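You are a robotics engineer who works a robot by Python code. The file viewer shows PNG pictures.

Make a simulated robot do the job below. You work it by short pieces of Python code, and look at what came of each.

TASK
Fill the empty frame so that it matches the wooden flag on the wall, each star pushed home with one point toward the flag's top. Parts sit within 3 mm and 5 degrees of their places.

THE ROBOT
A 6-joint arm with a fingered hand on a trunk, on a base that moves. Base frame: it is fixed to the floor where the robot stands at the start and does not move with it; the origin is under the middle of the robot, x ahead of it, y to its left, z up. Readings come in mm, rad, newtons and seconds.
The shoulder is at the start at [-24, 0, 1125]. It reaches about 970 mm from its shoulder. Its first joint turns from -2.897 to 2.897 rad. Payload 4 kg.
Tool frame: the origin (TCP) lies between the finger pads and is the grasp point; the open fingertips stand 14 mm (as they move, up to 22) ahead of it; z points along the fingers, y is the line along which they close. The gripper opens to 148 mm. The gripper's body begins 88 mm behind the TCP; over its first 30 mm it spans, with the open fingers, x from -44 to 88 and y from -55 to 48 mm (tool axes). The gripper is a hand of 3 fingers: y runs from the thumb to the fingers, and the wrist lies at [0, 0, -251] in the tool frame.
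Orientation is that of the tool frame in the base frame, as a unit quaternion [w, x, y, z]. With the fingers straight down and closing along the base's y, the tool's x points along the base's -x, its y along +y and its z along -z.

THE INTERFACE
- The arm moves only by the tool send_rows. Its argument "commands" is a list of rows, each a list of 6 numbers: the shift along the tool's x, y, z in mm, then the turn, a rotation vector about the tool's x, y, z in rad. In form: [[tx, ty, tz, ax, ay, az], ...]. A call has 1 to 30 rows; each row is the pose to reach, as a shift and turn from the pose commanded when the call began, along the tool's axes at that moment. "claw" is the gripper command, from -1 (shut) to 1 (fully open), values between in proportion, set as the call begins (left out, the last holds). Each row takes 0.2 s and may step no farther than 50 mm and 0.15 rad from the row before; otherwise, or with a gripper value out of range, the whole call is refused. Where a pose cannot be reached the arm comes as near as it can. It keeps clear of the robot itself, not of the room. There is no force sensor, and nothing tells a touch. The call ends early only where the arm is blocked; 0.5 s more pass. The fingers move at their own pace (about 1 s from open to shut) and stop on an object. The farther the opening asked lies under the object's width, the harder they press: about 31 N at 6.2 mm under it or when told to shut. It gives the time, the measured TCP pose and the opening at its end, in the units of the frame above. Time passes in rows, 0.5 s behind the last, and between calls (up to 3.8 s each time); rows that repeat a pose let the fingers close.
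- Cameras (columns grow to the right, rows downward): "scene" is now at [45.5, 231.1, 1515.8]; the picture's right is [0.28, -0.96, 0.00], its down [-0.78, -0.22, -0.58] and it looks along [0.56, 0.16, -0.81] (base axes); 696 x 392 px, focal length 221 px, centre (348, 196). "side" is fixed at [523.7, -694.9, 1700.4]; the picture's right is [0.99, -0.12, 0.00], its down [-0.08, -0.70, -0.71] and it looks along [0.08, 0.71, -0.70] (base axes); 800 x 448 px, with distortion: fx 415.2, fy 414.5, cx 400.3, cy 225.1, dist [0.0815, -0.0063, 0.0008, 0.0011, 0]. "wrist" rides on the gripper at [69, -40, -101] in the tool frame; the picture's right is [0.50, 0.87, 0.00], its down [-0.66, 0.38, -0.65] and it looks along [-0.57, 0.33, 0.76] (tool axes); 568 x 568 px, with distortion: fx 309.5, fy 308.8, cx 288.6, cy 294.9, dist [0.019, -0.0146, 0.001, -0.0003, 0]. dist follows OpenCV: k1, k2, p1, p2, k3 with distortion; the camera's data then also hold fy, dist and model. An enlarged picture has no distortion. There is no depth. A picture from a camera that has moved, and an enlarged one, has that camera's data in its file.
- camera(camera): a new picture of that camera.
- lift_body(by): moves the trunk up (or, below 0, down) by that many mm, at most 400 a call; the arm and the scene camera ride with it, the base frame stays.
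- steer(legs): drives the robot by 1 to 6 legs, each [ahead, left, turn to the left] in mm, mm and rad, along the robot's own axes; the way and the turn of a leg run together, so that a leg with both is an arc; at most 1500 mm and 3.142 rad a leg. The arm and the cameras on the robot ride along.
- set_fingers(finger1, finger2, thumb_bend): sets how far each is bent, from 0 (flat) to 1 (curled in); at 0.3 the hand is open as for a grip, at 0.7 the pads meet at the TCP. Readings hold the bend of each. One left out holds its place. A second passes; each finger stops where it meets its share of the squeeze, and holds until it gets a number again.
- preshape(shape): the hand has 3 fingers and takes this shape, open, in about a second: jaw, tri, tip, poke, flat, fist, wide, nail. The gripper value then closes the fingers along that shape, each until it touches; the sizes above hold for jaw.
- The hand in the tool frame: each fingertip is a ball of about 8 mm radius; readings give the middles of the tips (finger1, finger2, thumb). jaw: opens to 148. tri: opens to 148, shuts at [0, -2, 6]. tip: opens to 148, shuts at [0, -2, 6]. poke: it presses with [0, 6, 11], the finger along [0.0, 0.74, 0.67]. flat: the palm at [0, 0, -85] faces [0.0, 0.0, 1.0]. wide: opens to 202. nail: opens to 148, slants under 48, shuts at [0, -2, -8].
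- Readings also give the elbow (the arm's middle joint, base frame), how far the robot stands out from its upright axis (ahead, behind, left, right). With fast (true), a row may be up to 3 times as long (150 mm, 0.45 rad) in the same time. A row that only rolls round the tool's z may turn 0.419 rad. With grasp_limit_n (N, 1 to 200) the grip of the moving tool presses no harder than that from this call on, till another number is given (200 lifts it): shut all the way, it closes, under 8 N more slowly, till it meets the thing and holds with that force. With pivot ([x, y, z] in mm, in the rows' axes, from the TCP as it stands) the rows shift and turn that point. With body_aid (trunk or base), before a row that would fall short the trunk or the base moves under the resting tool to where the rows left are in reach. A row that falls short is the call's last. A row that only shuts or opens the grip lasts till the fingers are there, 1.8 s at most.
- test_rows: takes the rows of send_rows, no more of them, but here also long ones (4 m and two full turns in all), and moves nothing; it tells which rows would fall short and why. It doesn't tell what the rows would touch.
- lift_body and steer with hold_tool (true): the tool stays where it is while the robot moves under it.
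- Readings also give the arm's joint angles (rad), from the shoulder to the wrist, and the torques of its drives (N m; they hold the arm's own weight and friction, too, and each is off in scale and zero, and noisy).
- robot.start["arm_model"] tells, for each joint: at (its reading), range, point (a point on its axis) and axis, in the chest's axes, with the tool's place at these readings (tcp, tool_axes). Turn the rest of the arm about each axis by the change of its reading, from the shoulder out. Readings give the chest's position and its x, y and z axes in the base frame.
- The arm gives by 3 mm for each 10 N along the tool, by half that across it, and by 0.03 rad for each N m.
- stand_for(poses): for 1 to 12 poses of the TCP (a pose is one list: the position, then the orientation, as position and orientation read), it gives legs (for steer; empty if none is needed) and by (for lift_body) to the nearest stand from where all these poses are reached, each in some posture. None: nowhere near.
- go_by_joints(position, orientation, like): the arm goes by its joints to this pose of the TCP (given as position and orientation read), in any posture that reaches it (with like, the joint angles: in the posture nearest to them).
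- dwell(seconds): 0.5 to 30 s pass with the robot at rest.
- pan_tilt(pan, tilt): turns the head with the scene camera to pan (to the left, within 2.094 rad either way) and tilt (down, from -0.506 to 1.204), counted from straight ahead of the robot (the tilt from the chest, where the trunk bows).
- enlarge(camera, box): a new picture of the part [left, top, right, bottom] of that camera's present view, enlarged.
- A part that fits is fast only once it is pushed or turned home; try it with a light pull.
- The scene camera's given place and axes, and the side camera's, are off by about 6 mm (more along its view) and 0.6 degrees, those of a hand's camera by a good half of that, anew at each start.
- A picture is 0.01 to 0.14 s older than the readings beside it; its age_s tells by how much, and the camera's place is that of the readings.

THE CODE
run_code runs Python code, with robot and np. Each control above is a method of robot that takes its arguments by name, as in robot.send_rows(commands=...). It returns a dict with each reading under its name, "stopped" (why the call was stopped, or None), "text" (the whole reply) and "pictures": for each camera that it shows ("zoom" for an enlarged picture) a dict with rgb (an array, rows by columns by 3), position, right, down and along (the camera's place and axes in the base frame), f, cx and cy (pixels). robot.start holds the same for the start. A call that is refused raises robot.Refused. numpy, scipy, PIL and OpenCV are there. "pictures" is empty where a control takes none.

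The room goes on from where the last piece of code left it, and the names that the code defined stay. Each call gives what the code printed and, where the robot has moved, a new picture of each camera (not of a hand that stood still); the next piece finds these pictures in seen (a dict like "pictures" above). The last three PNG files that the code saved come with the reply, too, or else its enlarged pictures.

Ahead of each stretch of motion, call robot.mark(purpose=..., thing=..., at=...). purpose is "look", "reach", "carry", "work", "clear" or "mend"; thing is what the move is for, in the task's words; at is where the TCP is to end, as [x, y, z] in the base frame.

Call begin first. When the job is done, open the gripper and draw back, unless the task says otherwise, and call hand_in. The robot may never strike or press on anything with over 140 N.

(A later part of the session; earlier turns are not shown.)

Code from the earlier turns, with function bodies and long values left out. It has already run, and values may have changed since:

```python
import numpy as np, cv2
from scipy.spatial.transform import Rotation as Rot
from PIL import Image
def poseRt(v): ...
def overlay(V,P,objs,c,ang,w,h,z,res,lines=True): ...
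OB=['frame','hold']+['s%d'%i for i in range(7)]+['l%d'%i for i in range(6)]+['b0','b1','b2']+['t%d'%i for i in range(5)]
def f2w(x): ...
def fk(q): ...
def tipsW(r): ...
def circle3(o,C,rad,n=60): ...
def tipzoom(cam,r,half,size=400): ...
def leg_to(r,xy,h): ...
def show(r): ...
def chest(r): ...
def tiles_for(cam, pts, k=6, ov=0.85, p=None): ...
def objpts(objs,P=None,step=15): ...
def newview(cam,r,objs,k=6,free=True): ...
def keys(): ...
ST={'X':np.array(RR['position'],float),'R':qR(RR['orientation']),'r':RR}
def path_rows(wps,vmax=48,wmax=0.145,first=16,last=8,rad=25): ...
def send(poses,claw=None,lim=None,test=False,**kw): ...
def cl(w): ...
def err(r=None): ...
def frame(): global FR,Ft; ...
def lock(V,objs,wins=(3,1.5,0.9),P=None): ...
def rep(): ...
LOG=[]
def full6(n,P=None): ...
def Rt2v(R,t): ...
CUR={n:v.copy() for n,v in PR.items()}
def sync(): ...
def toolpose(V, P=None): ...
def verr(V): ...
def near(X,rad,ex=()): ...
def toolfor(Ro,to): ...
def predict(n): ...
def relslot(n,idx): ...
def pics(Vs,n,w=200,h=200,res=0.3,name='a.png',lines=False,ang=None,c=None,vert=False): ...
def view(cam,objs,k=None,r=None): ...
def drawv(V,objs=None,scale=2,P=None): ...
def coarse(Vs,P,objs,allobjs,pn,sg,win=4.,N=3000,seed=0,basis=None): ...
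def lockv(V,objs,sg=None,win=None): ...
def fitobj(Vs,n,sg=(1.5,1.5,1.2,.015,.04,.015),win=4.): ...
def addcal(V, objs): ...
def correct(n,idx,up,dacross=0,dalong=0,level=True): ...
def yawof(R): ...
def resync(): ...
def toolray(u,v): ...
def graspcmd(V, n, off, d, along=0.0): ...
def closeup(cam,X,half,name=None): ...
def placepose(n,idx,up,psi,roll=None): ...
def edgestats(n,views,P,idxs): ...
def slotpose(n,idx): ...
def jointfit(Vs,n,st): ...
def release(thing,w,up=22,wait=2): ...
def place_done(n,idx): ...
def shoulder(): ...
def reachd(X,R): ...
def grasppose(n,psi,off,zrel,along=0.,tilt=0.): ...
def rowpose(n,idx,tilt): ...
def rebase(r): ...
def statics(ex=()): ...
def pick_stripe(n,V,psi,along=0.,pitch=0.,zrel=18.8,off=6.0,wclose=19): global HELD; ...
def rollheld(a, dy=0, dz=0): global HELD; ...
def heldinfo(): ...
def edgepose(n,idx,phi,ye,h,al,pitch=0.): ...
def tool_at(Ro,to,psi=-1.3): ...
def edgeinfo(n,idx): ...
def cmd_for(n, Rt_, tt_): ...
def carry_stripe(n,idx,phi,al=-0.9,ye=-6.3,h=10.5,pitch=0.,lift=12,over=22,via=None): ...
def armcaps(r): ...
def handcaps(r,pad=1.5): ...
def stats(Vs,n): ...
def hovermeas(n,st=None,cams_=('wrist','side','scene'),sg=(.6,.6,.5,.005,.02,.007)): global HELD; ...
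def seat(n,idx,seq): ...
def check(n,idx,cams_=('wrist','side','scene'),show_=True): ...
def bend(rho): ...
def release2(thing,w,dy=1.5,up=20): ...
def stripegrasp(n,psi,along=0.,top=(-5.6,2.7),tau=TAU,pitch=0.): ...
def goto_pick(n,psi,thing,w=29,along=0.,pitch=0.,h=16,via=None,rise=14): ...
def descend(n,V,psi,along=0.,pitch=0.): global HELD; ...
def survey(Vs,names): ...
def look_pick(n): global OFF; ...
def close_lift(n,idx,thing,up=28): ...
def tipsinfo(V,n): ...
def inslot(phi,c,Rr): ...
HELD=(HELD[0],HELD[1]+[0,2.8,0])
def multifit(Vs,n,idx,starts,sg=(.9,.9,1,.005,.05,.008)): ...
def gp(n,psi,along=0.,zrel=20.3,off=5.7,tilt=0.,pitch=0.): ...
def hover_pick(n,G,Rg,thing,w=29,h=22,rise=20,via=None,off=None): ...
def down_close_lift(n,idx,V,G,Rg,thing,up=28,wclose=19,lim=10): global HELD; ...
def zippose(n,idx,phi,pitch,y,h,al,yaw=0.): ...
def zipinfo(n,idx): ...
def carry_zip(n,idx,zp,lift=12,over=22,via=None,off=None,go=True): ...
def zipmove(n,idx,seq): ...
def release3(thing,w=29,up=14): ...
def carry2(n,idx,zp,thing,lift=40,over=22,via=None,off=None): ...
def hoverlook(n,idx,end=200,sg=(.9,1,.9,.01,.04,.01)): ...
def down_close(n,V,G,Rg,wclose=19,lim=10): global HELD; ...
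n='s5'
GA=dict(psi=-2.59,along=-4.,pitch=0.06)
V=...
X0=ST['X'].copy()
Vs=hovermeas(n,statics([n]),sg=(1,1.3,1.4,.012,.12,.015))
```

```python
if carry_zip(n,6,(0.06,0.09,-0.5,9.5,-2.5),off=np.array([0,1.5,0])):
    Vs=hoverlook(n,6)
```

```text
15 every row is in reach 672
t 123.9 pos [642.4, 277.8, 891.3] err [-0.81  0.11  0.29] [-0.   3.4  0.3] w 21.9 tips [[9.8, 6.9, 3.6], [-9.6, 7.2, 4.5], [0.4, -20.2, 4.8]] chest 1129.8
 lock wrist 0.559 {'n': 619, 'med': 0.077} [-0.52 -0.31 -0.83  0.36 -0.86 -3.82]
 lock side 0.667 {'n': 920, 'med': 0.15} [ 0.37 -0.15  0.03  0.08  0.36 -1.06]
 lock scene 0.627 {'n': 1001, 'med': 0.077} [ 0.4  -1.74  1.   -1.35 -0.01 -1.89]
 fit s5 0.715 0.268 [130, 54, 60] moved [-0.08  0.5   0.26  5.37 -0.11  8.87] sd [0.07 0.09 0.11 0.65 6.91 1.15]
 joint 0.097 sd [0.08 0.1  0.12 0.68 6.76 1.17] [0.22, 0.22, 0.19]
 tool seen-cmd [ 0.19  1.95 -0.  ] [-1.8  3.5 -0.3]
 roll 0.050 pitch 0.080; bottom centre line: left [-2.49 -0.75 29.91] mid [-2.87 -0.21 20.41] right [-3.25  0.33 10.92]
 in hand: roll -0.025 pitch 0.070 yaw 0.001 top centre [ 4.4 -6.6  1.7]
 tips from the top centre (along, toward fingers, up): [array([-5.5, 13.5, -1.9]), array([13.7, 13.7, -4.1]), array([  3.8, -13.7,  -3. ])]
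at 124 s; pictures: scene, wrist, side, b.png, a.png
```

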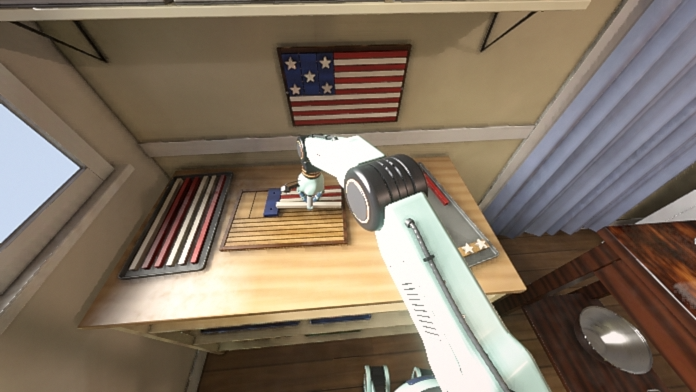

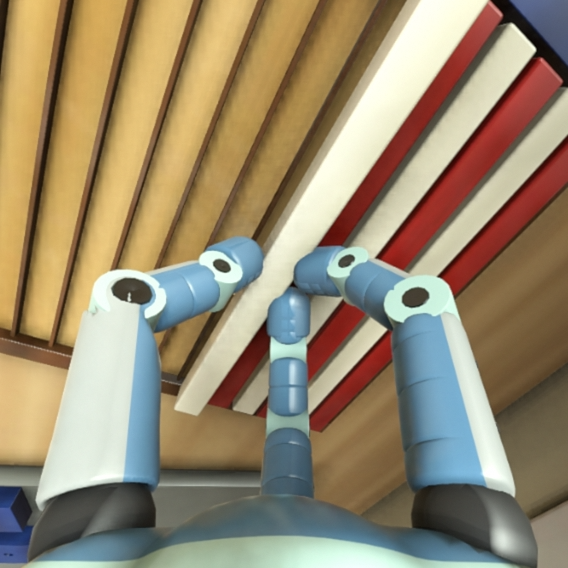

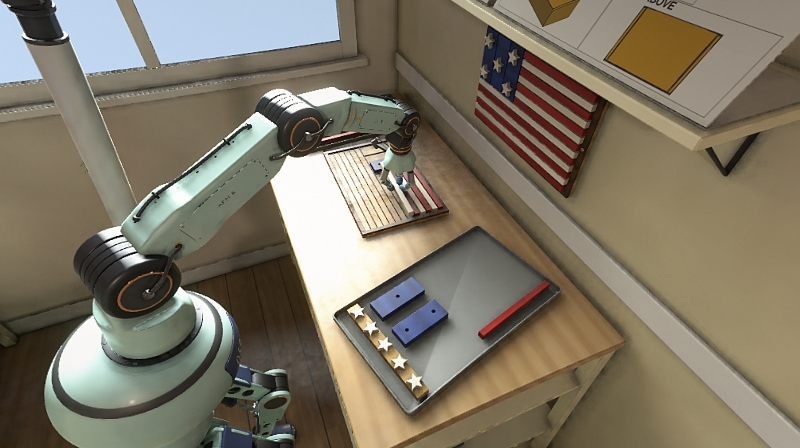

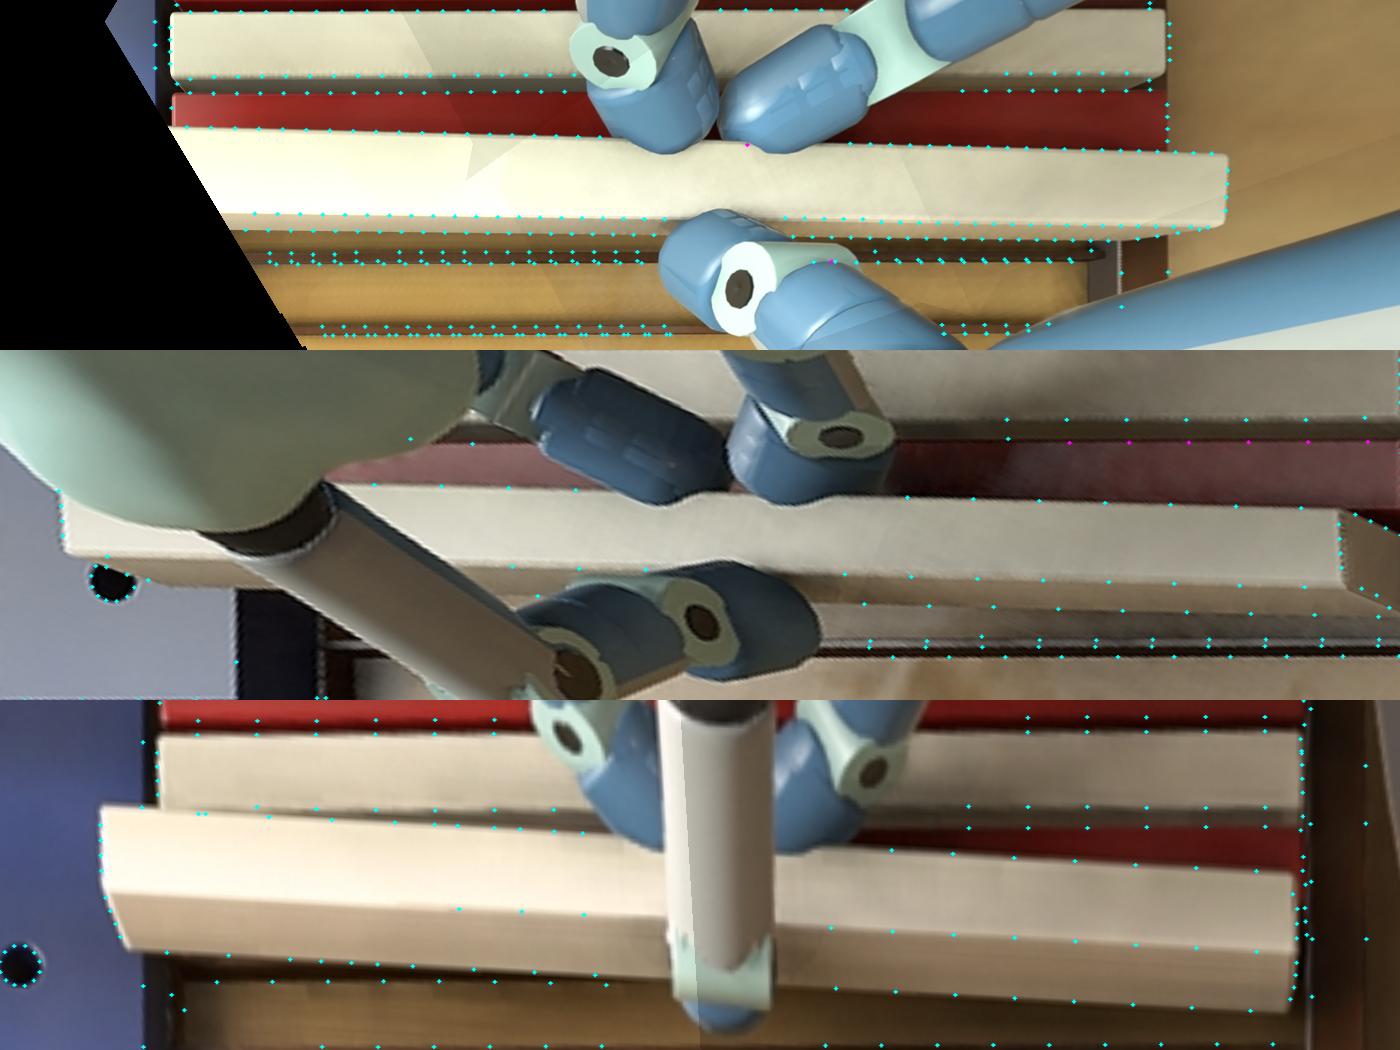

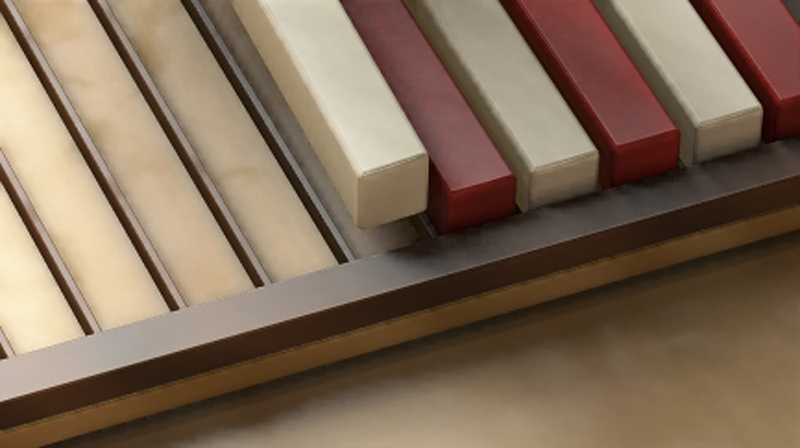

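```python
zipmove(n,6,[(0.05,0.093,0,6.5,-2.5),(0.05,0.103,0,2,-1.8),(0.05,0.104,0,0.2,-1.1),(0.05,0.104,0,0.2,0.1)])
Vs=hoverlook(n,6,sg=(.6,.6,.6,.006,.03,.008))
```

```text
t 125.2 pos [642.8, 275.1, 881.3] err [-1.68  1.29 -1.59] [-3.2 -0.3  2.1] w 21.9 tips [[9.8, 6.9, 3.6], [-9.6, 7.2, 4.5], [0.4, -20.2, 4.8]] chest 1129.8
 lock wrist 0.55 {'n': 614, 'med': 0.081} [ 0.4  -0.18 -1.77  1.28  1.04 -1.87]
 lock side 0.682 {'n': 908, 'med': 0.149} [ 0.37 -0.15  0.04  0.08  0.35 -1.1 ]
 lock scene 0.649 {'n': 994, 'med': 0.079} [ 0.35 -1.7   0.9  -1.24  0.06 -1.88]
 fit s5 0.735 0.207 [123, 43, 58] moved [-0.12  0.49  0.06 -0.81  2.11  0.57] sd [0.07 0.1  0.11 0.69 6.75 1.24]
 joint 0.099 sd [0.08 0.11 0.12 0.72 6.57 1.28] [0.07, 0.2, 0.19]
 tool seen-cmd [-0.42  2.41 -0.12] [-2.9  1.2  3.9]
 roll 0.044 pitch 0.102; bottom centre line: left [ 0.48 -0.9  24.47] mid [-0.15 -0.46 12.36] right [-0.77 -0.01  0.25]
 in hand: roll -0.018 pitch 0.070 yaw 0.002 top centre [ 4.7 -6.5  1.7]
 tips from the top centre (along, toward fingers, up): [array([-5.2, 13.3, -1.8]), array([14.1, 13.6, -4.1]), array([  4.1, -13.8,  -3.2])]
at 125 s; pictures: scene, wrist, side, b.png, a.png
```

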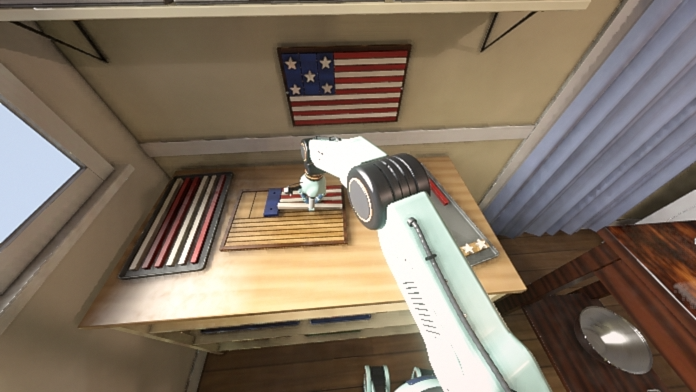

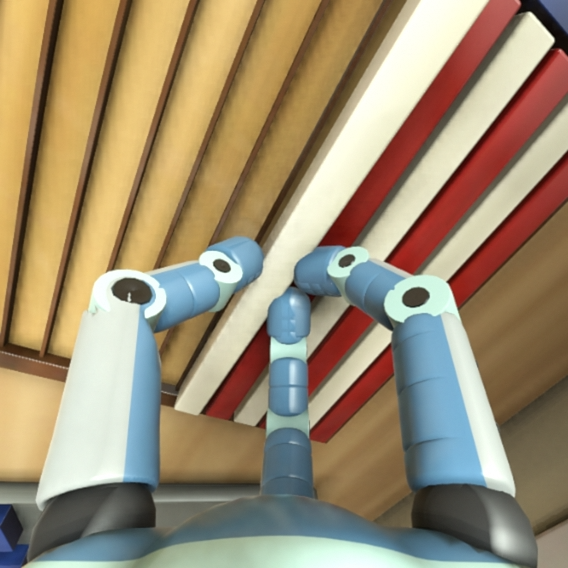

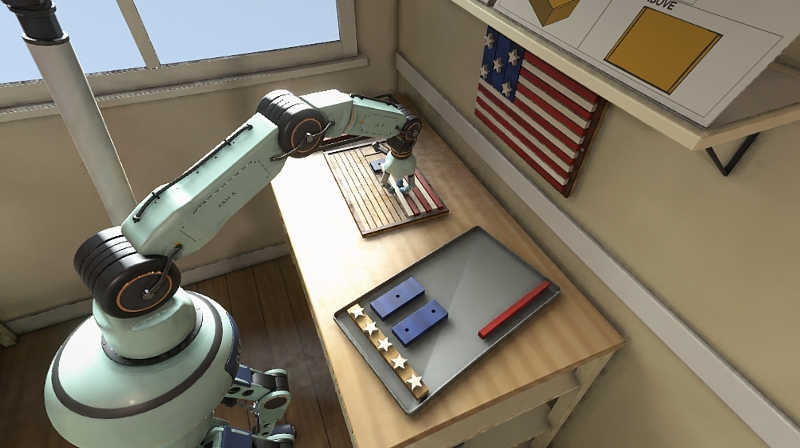

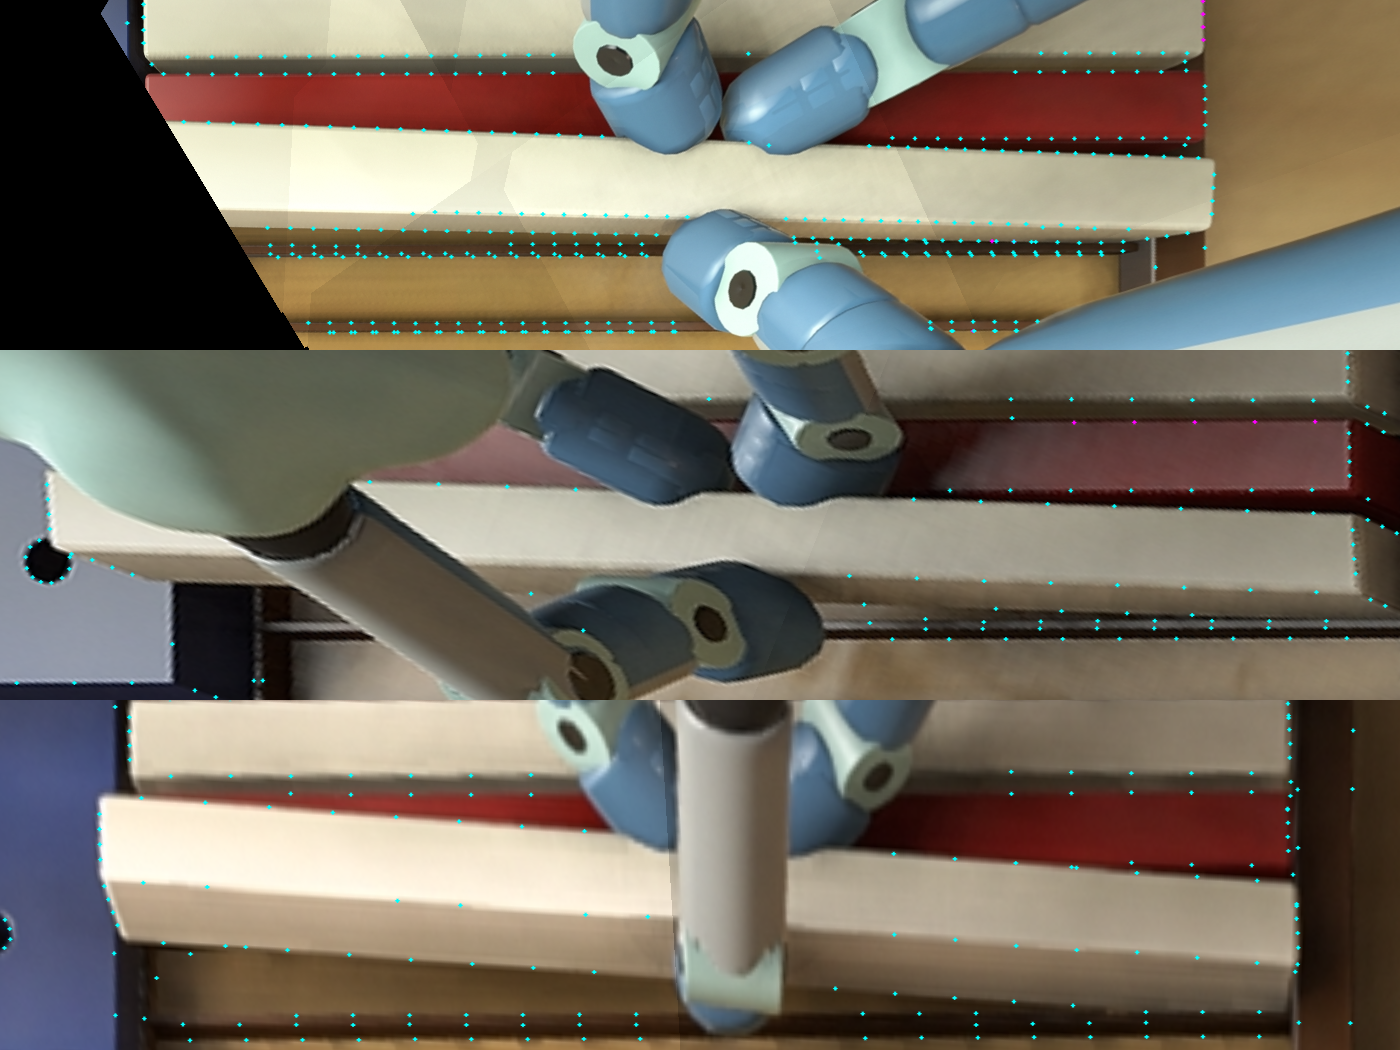

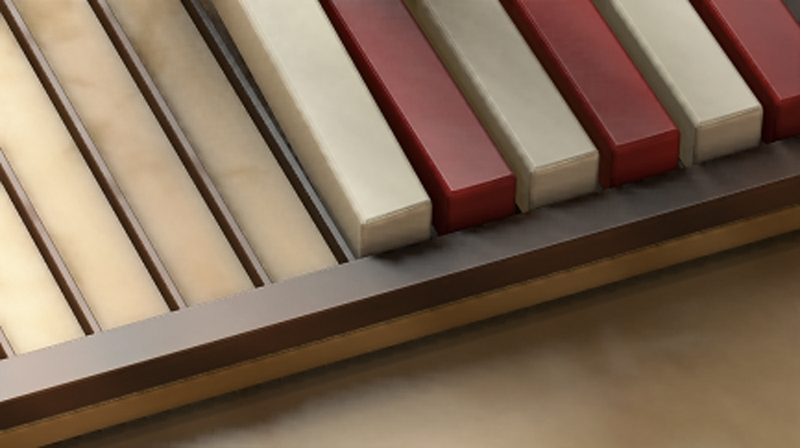

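```python
zipmove(n,6,[(0.044,0.102,0.2,0.25,0.0)])
release3('white stripe',w=33)
Vs=check(n,6); closeup('side',f2w([200,19,12]),16,'a.png')
```

```text
t 125.7 pos [643.4, 275.2, 882.8] err [-1.89  1.97 -0.04] [ 0.2 -0.   5.9] w 22.0 tips [[9.8, 6.9, 3.6], [-10.7, 7.0, 2.8], [0.4, -20.2, 4.8]] chest 1129.8
t 127.5 pos [644.5, 273.4, 896.7] err [-0.79  0.17 -0.14] [ 0.3 -0.1  7.5] w 31.8 tips [[19.8, 11.6, 6.6], [-21.5, 13.4, 6.2], [-0.3, -23.9, 6.5]] chest 1129.8
 lock wrist 0.621 {'n': 679, 'med': 0.07} [ 1.15 -0.09  0.14  0.61 -0.78 -3.49]
 lock side 0.683 {'n': 949, 'med': 0.153} [ 0.37 -0.16  0.04  0.09  0.35 -1.1 ]
 lock scene 0.655 {'n': 1034, 'med': 0.079} [ 0.4  -1.78  0.56 -1.34  0.15 -1.81]
 fit s5 0.798 0.28 [82, 35, 46] moved [  0.14   0.68  -0.33   0.02 -19.29  -0.9 ] sd [ 0.18  0.11  0.18  0.83 13.06  1.84]
 in slot axes: along,across,up [-0.62  0.32 -0.33] roll,pitch,yaw mrad [19.3  0.9  0. ]
at 127 s; pictures: scene, wrist, side, b.png, a.png
```

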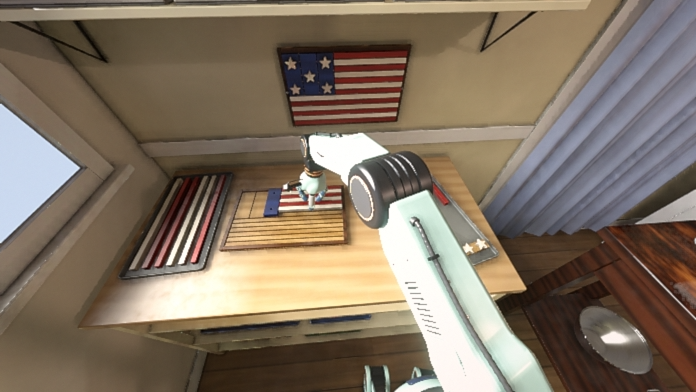

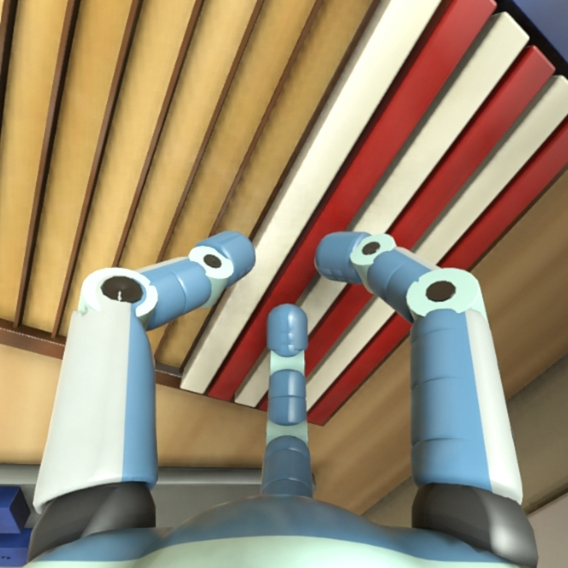

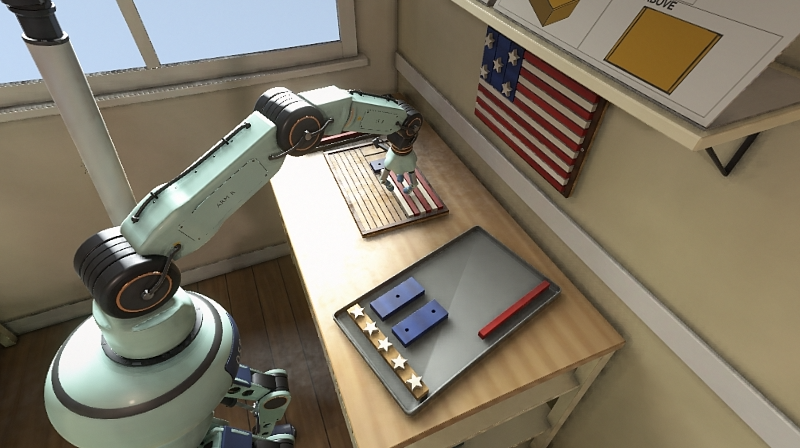

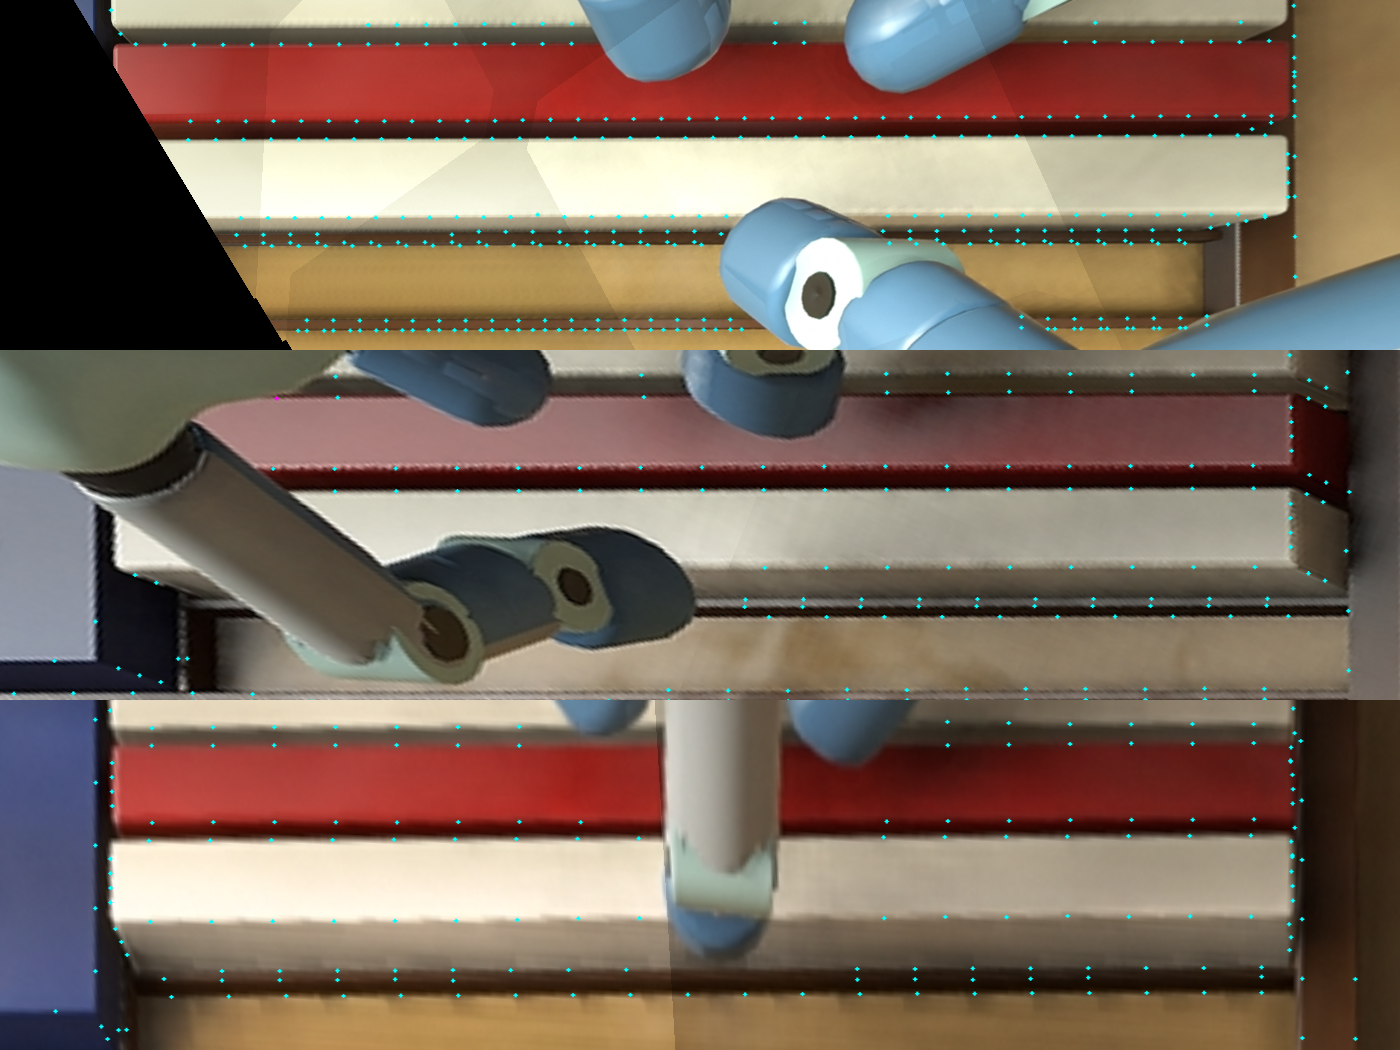

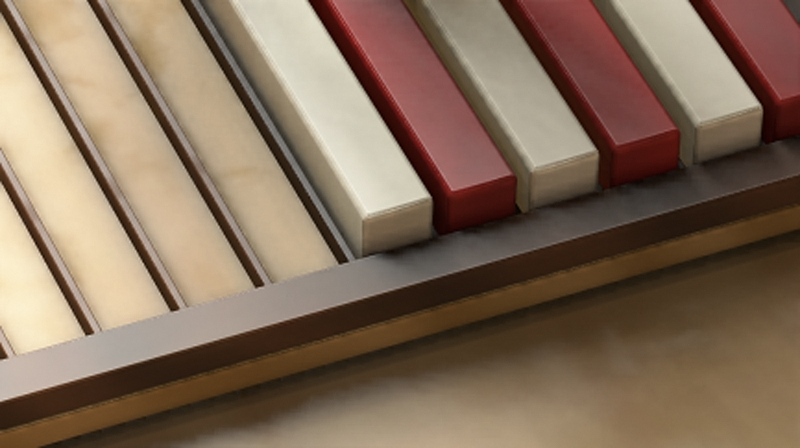

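```python
place_done('s5',6)
n='s6'
Vs=[view(c,['s6','b1','b0']) for c in ('side','scene')]
Vs=[V for V in Vs if V]
for V in Vs: lockv(V,['s6','b1','b0'])
ims=[]
for V in Vs:
    for z in (860,845):
        ims.append(overlay(V,CUR,['s6'],CUR['s6'][:2]+np.array([np.sin(.547),-np.cos(.547)])*15,0.547,80,160,z,0.25,False))
Image.fromarray(np.hstack(ims)).save('a.png')
closeup('side',np.r_[CUR['s6'][:2],855],30,'b.png')
```

```text
lock side 0.691 {'n': 214, 'med': 0.115} [-0.03  0.   -0.02 -0.02  0.02 -0.08]
 lock scene 0.345 {'n': 32, 'med': 0.096} [-0.1   0.15 -0.09 -0.18 -0.04  0.16]
at 127 s; pictures: a.png, b.png
```

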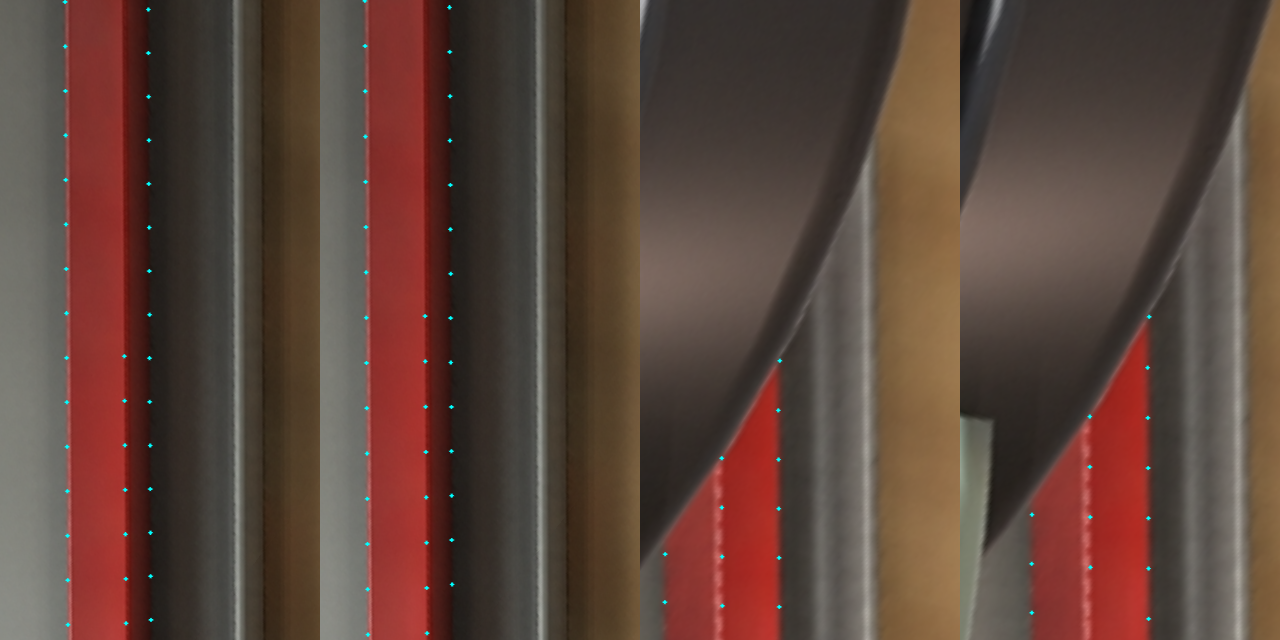

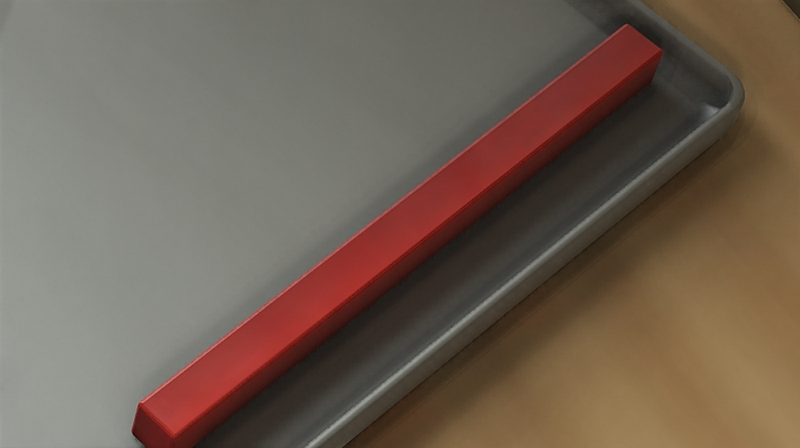

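```python
GA=dict(psi=-2.59,along=-8.,pitch=0.10,tilt=0.04,zrel=19.4)
if hover_pick(n,*gp(n,**GA),'red stripe',w=29,rise=10,h=24):
    V=look_pick(n); pics([V],n,110,280,0.3,'b.png',ang=0.547)
```

```text
14 every row is in reach 714 lowest [887, 890, 891, 892, 892, 893, 894, 895, 895, 896, 896, 888, 879, 873]
t 130.6 pos [868.1, -177.2, 888.2] err [-0.88 -0.51 -0.5 ] [0.8 1.3 5.5] w 29.0 tips [[19.1, 11.4, 6.0], [-19.4, 11.7, 5.5], [-0.2, -22.9, 5.9]] chest 1129.8
 lock wrist 0.341 {'n': 8, 'med': 0.237} [-2.67  2.39 -0.92 -0.79 -2.94 -0.35]
 part score 0.563 moved [-4.96 -2.31  4.21]
 tool seen-cmd [-2.74  0.22  2.24] [-0.7  4.4  5.3]
at 131 s; pictures: scene, wrist, side, b.png
```

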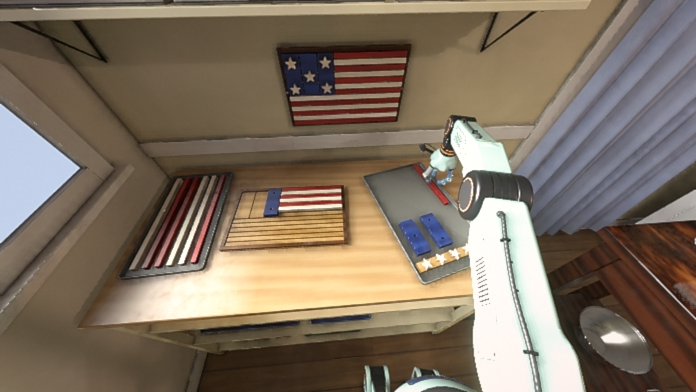

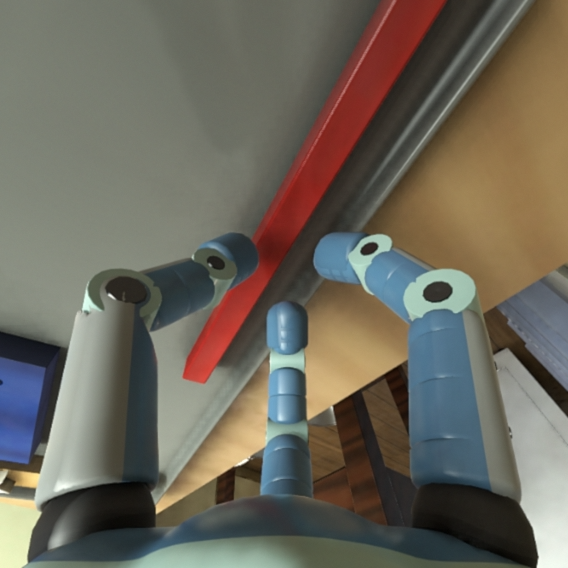

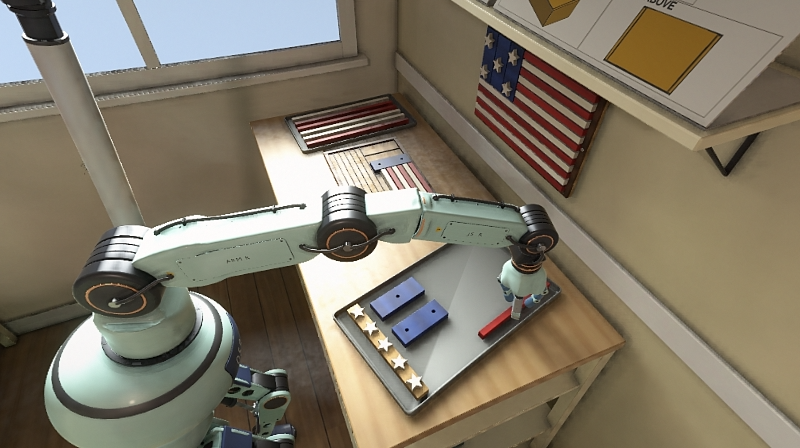

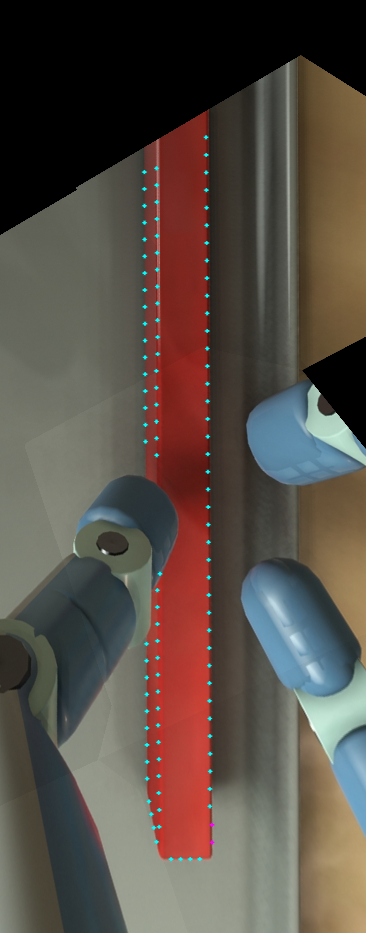

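```python
CUR['s6']=np.array([872.398,-165.811,0.547]); LOG.pop()
CUR[V['key']]=np.zeros(6); V['M']={}
lockv(V,['s6','b1'],sg=[1.2,1.2,0.8,.002,.002,.002],win=5)
V['verr']=verr(V); pics([V],n,110,280,0.3,'b.png',ang=0.547)
Vside=view('side',['s6','b1','b0']); lockv(Vside,['b1','b0']); survey([Vside],['s6'])
```

```text
lock wrist 0.592 {'n': 103, 'med': 0.098} [-1.15  0.02  0.44  0.66 -2.3   3.14]
 tool seen-cmd [-1.46  0.03 -0.73] [-0.5  0.8  2.8]
 lock side 0.789 {'n': 149, 'med': 0.085} [-0.01  0.01 -0.04 -0.03  0.02 -0.01]
s6 score 0.518 {'n': 38, 'med': 0.05} moved [-0.242 -0.624  0.005]
at 131 s; pictures: b.png
```

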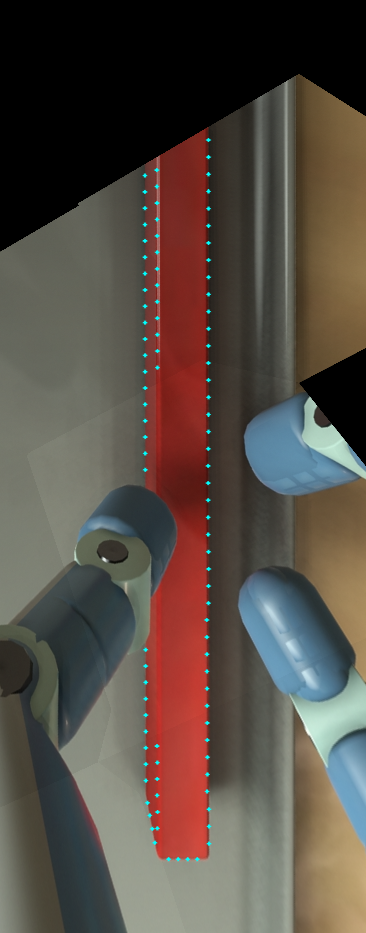

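```python
CUR['s6']=np.array([872.398,-165.811,0.547]); V['verr'][0][2]=-0.2
down_close(n,V,*gp(n,**GA))
tp=np.array(ST['r']['fingertips']); gap=tp[:2,1].mean()-tp[2,1]
if 24.3<gap<29.5 and carry2(n,7,(0.06,0.1,-0.5,10,-2.5),'red stripe',off=np.array([0,1.8,0])):
    Vs=hoverlook(n,7,sg=(1.2,1.2,1.1,.012,.05,.012))
```

```text
t 131.5 pos [869.3, -174.1, 865.3] err [-0.04  0.89  0.4 ] [-2.4 -1.1 -0. ] w 29.0 tips [[19.1, 11.4, 6.0], [-19.4, 11.7, 5.5], [-0.2, -22.9, 5.9]] chest 1129.8
t 133.0 pos [869.1, -174.6, 866.3] err [-0.24  0.39  1.4 ] [-2.4 -1.1 -0. ] w 18.5 tips [[8.1, 8.2, 2.8], [-7.2, 9.1, 1.3], [-0.2, -18.3, 6.0]] chest 1129.8
 in hand: roll -0.060 pitch 0.100 yaw 0.006 top centre [ 8.7 -5.8  0.7]
 gap 27.0
18 every row is in reach 653
t 137.1 pos [625.3, 268.5, 888.5] err [-0.05  1.29 -1.69] [-1.1 -0.2  0.9] w 16.4 tips [[12.5, 8.6, 4.9], [-12.7, 9.8, 4.8], [-0.5, -16.5, 5.3]] chest 1129.8
 lock wrist 0.625 {'n': 631, 'med': 0.054} [ 0.17  0.36  0.08 -0.12  0.21 -1.52]
 lock side 0.643 {'n': 883, 'med': 0.153} [ 0.36 -0.14  0.02  0.06  0.38 -1.04]
 lock scene 0.655 {'n': 968, 'med': 0.083} [ 0.28 -2.17  0.53 -1.78  0.29 -1.82]
 fit s6 0.158 0.275 [23, 14, 12] moved [  2.64  -1.23  -0.57  -8.94  51.9  -17.6 ] sd [ 0.14  0.16  0.37  1.34 12.9   3.22]
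 joint 0.096 sd [ 0.14  0.16  0.37  1.35 12.54  3.28] [0.24, 0.37, 0.39]
 tool seen-cmd [-0.11  2.08 -0.49] [-2.4  1.9  3. ]
 roll 0.012 pitch 0.117; bottom centre line: left [ 0.53  2.74 34.67] mid [-0.28  1.65 20.87] right [-1.09  0.57  7.07]
 in hand: roll -0.015 pitch 0.081 yaw 0.018 top centre [ 6.4 -2.8  0.7]
 tips from the top centre (along, toward fingers, up): [array([-6.6, 11.2, -3.8]), array([18.5, 12.8, -5.8]), array([  6.8, -13.7,  -4.9])]
at 137 s; pictures: scene, wrist, side, b.png, a.png
```

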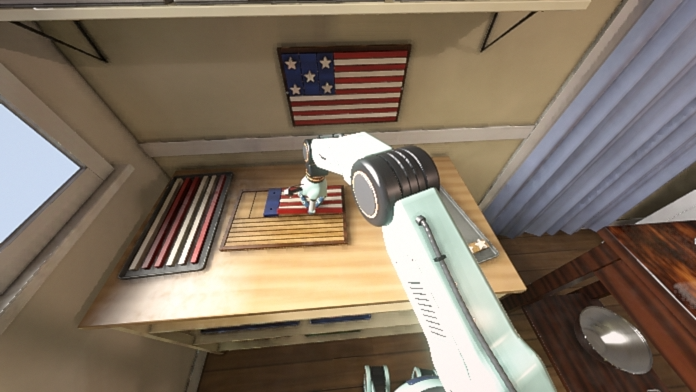

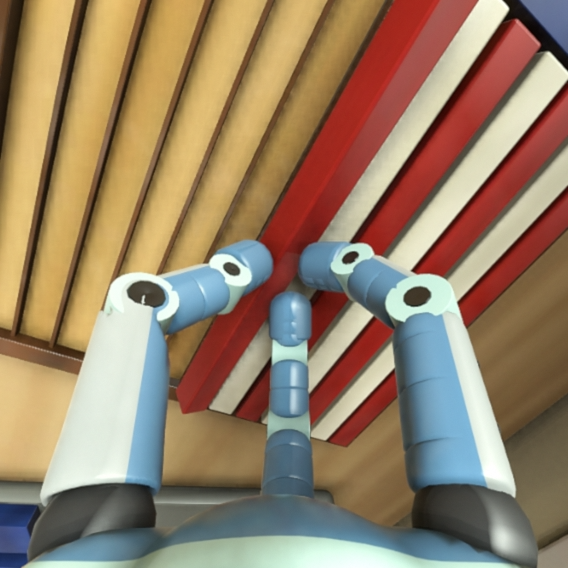

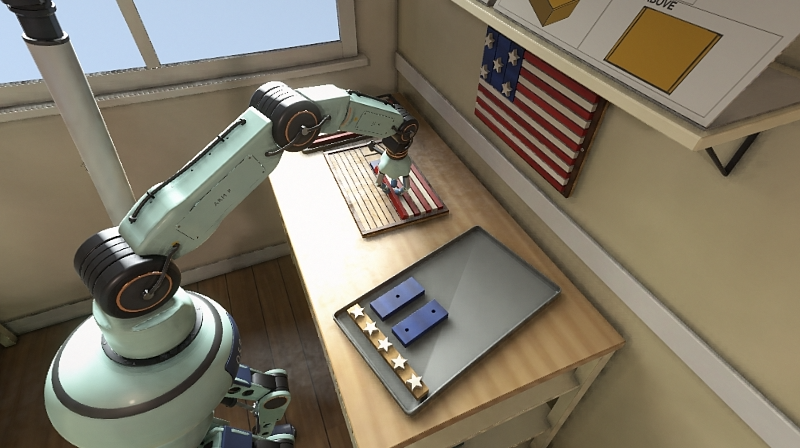

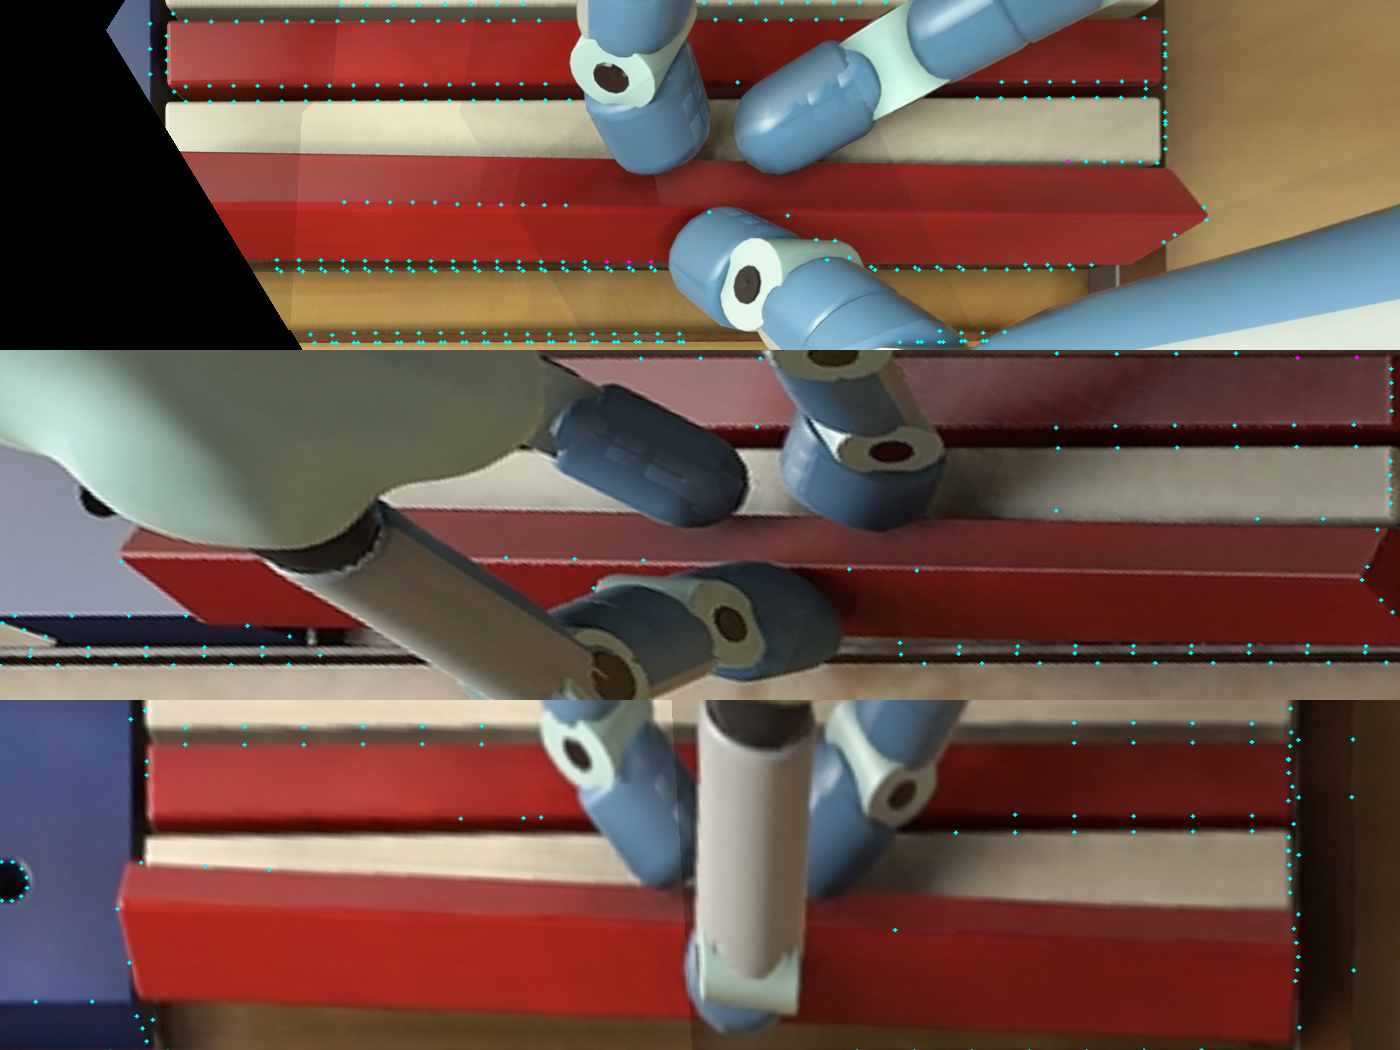

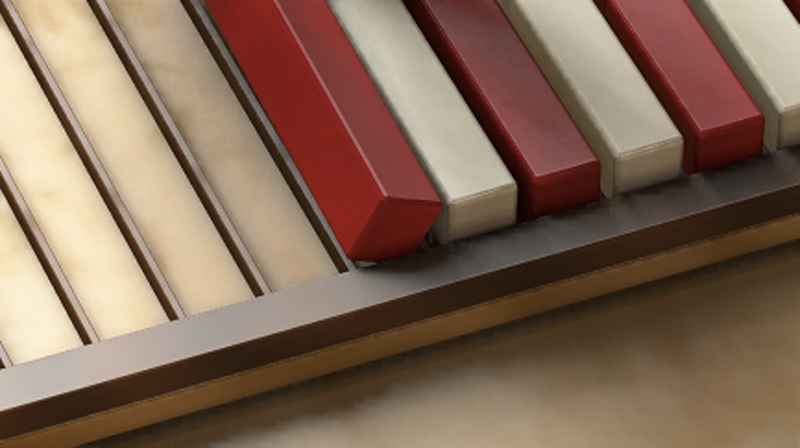

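```python
def multifit2(Vs,n,idx,starts,sg=(1.2,1.2,1.4,.01,.08,.012)):
    out=[]
    for s in starts:
        CUR[n]=Rt2v(*zippose(n,idx,*s)); sc=coarse(Vs,CUR,[n],OB,n,sg,4.); sc=coarse(Vs,CUR,[n],OB,n,np.array(sg)*0.5,3.); out.append((sc or 0,CUR[n].copy()))
    print([o[0] for o in out]); CUR[n]=max(out,key=lambda o:o[0])[1]; fitobj(Vs,n,sg=np.array(sg)*0.5,win=2.5)
import time; t0=time.time()
multifit2(Vs,n,7,[(ph,p,y,h,-1) for ph in (-0.6,) for p in (0.01,0.05,0.09) for y in (-5,-2) for h in (4,8)])
print(time.time()-t0)
zipinfo(n,7); tipsinfo(Vs[0],n)
pics(Vs,n,280,70,0.2,'b.png',vert=True)
closeup('side',f2w([82,0,14]),36,'a.png')
```

```text
[0.44, 0.607, 0.409, 0.586, 0.611, 0.616, 0.608, 0.615, 0.614, 0.604, 0.605, 0.366]
 fit s6 0.618 0.154 [114, 51, 62] moved [ 0.15 -0.06 -0.02  0.61 18.28  1.55] sd [ 0.1   0.1   0.12  0.89 11.86  1.19]
7.588839292526245
 roll -0.510 pitch 0.059; bottom centre line: left [ 0.19 -5.56 20.21] mid [-0.01 -5.35 13.23] right [-0.22 -5.14  6.25]
 tips from the top centre (along, toward fingers, up): [array([-6.3,  4.9, 10.3]), array([18.6,  7.8,  8. ]), array([  6.7, -15.9,  -3.8])]
at 137 s; pictures: b.png, a.png
```

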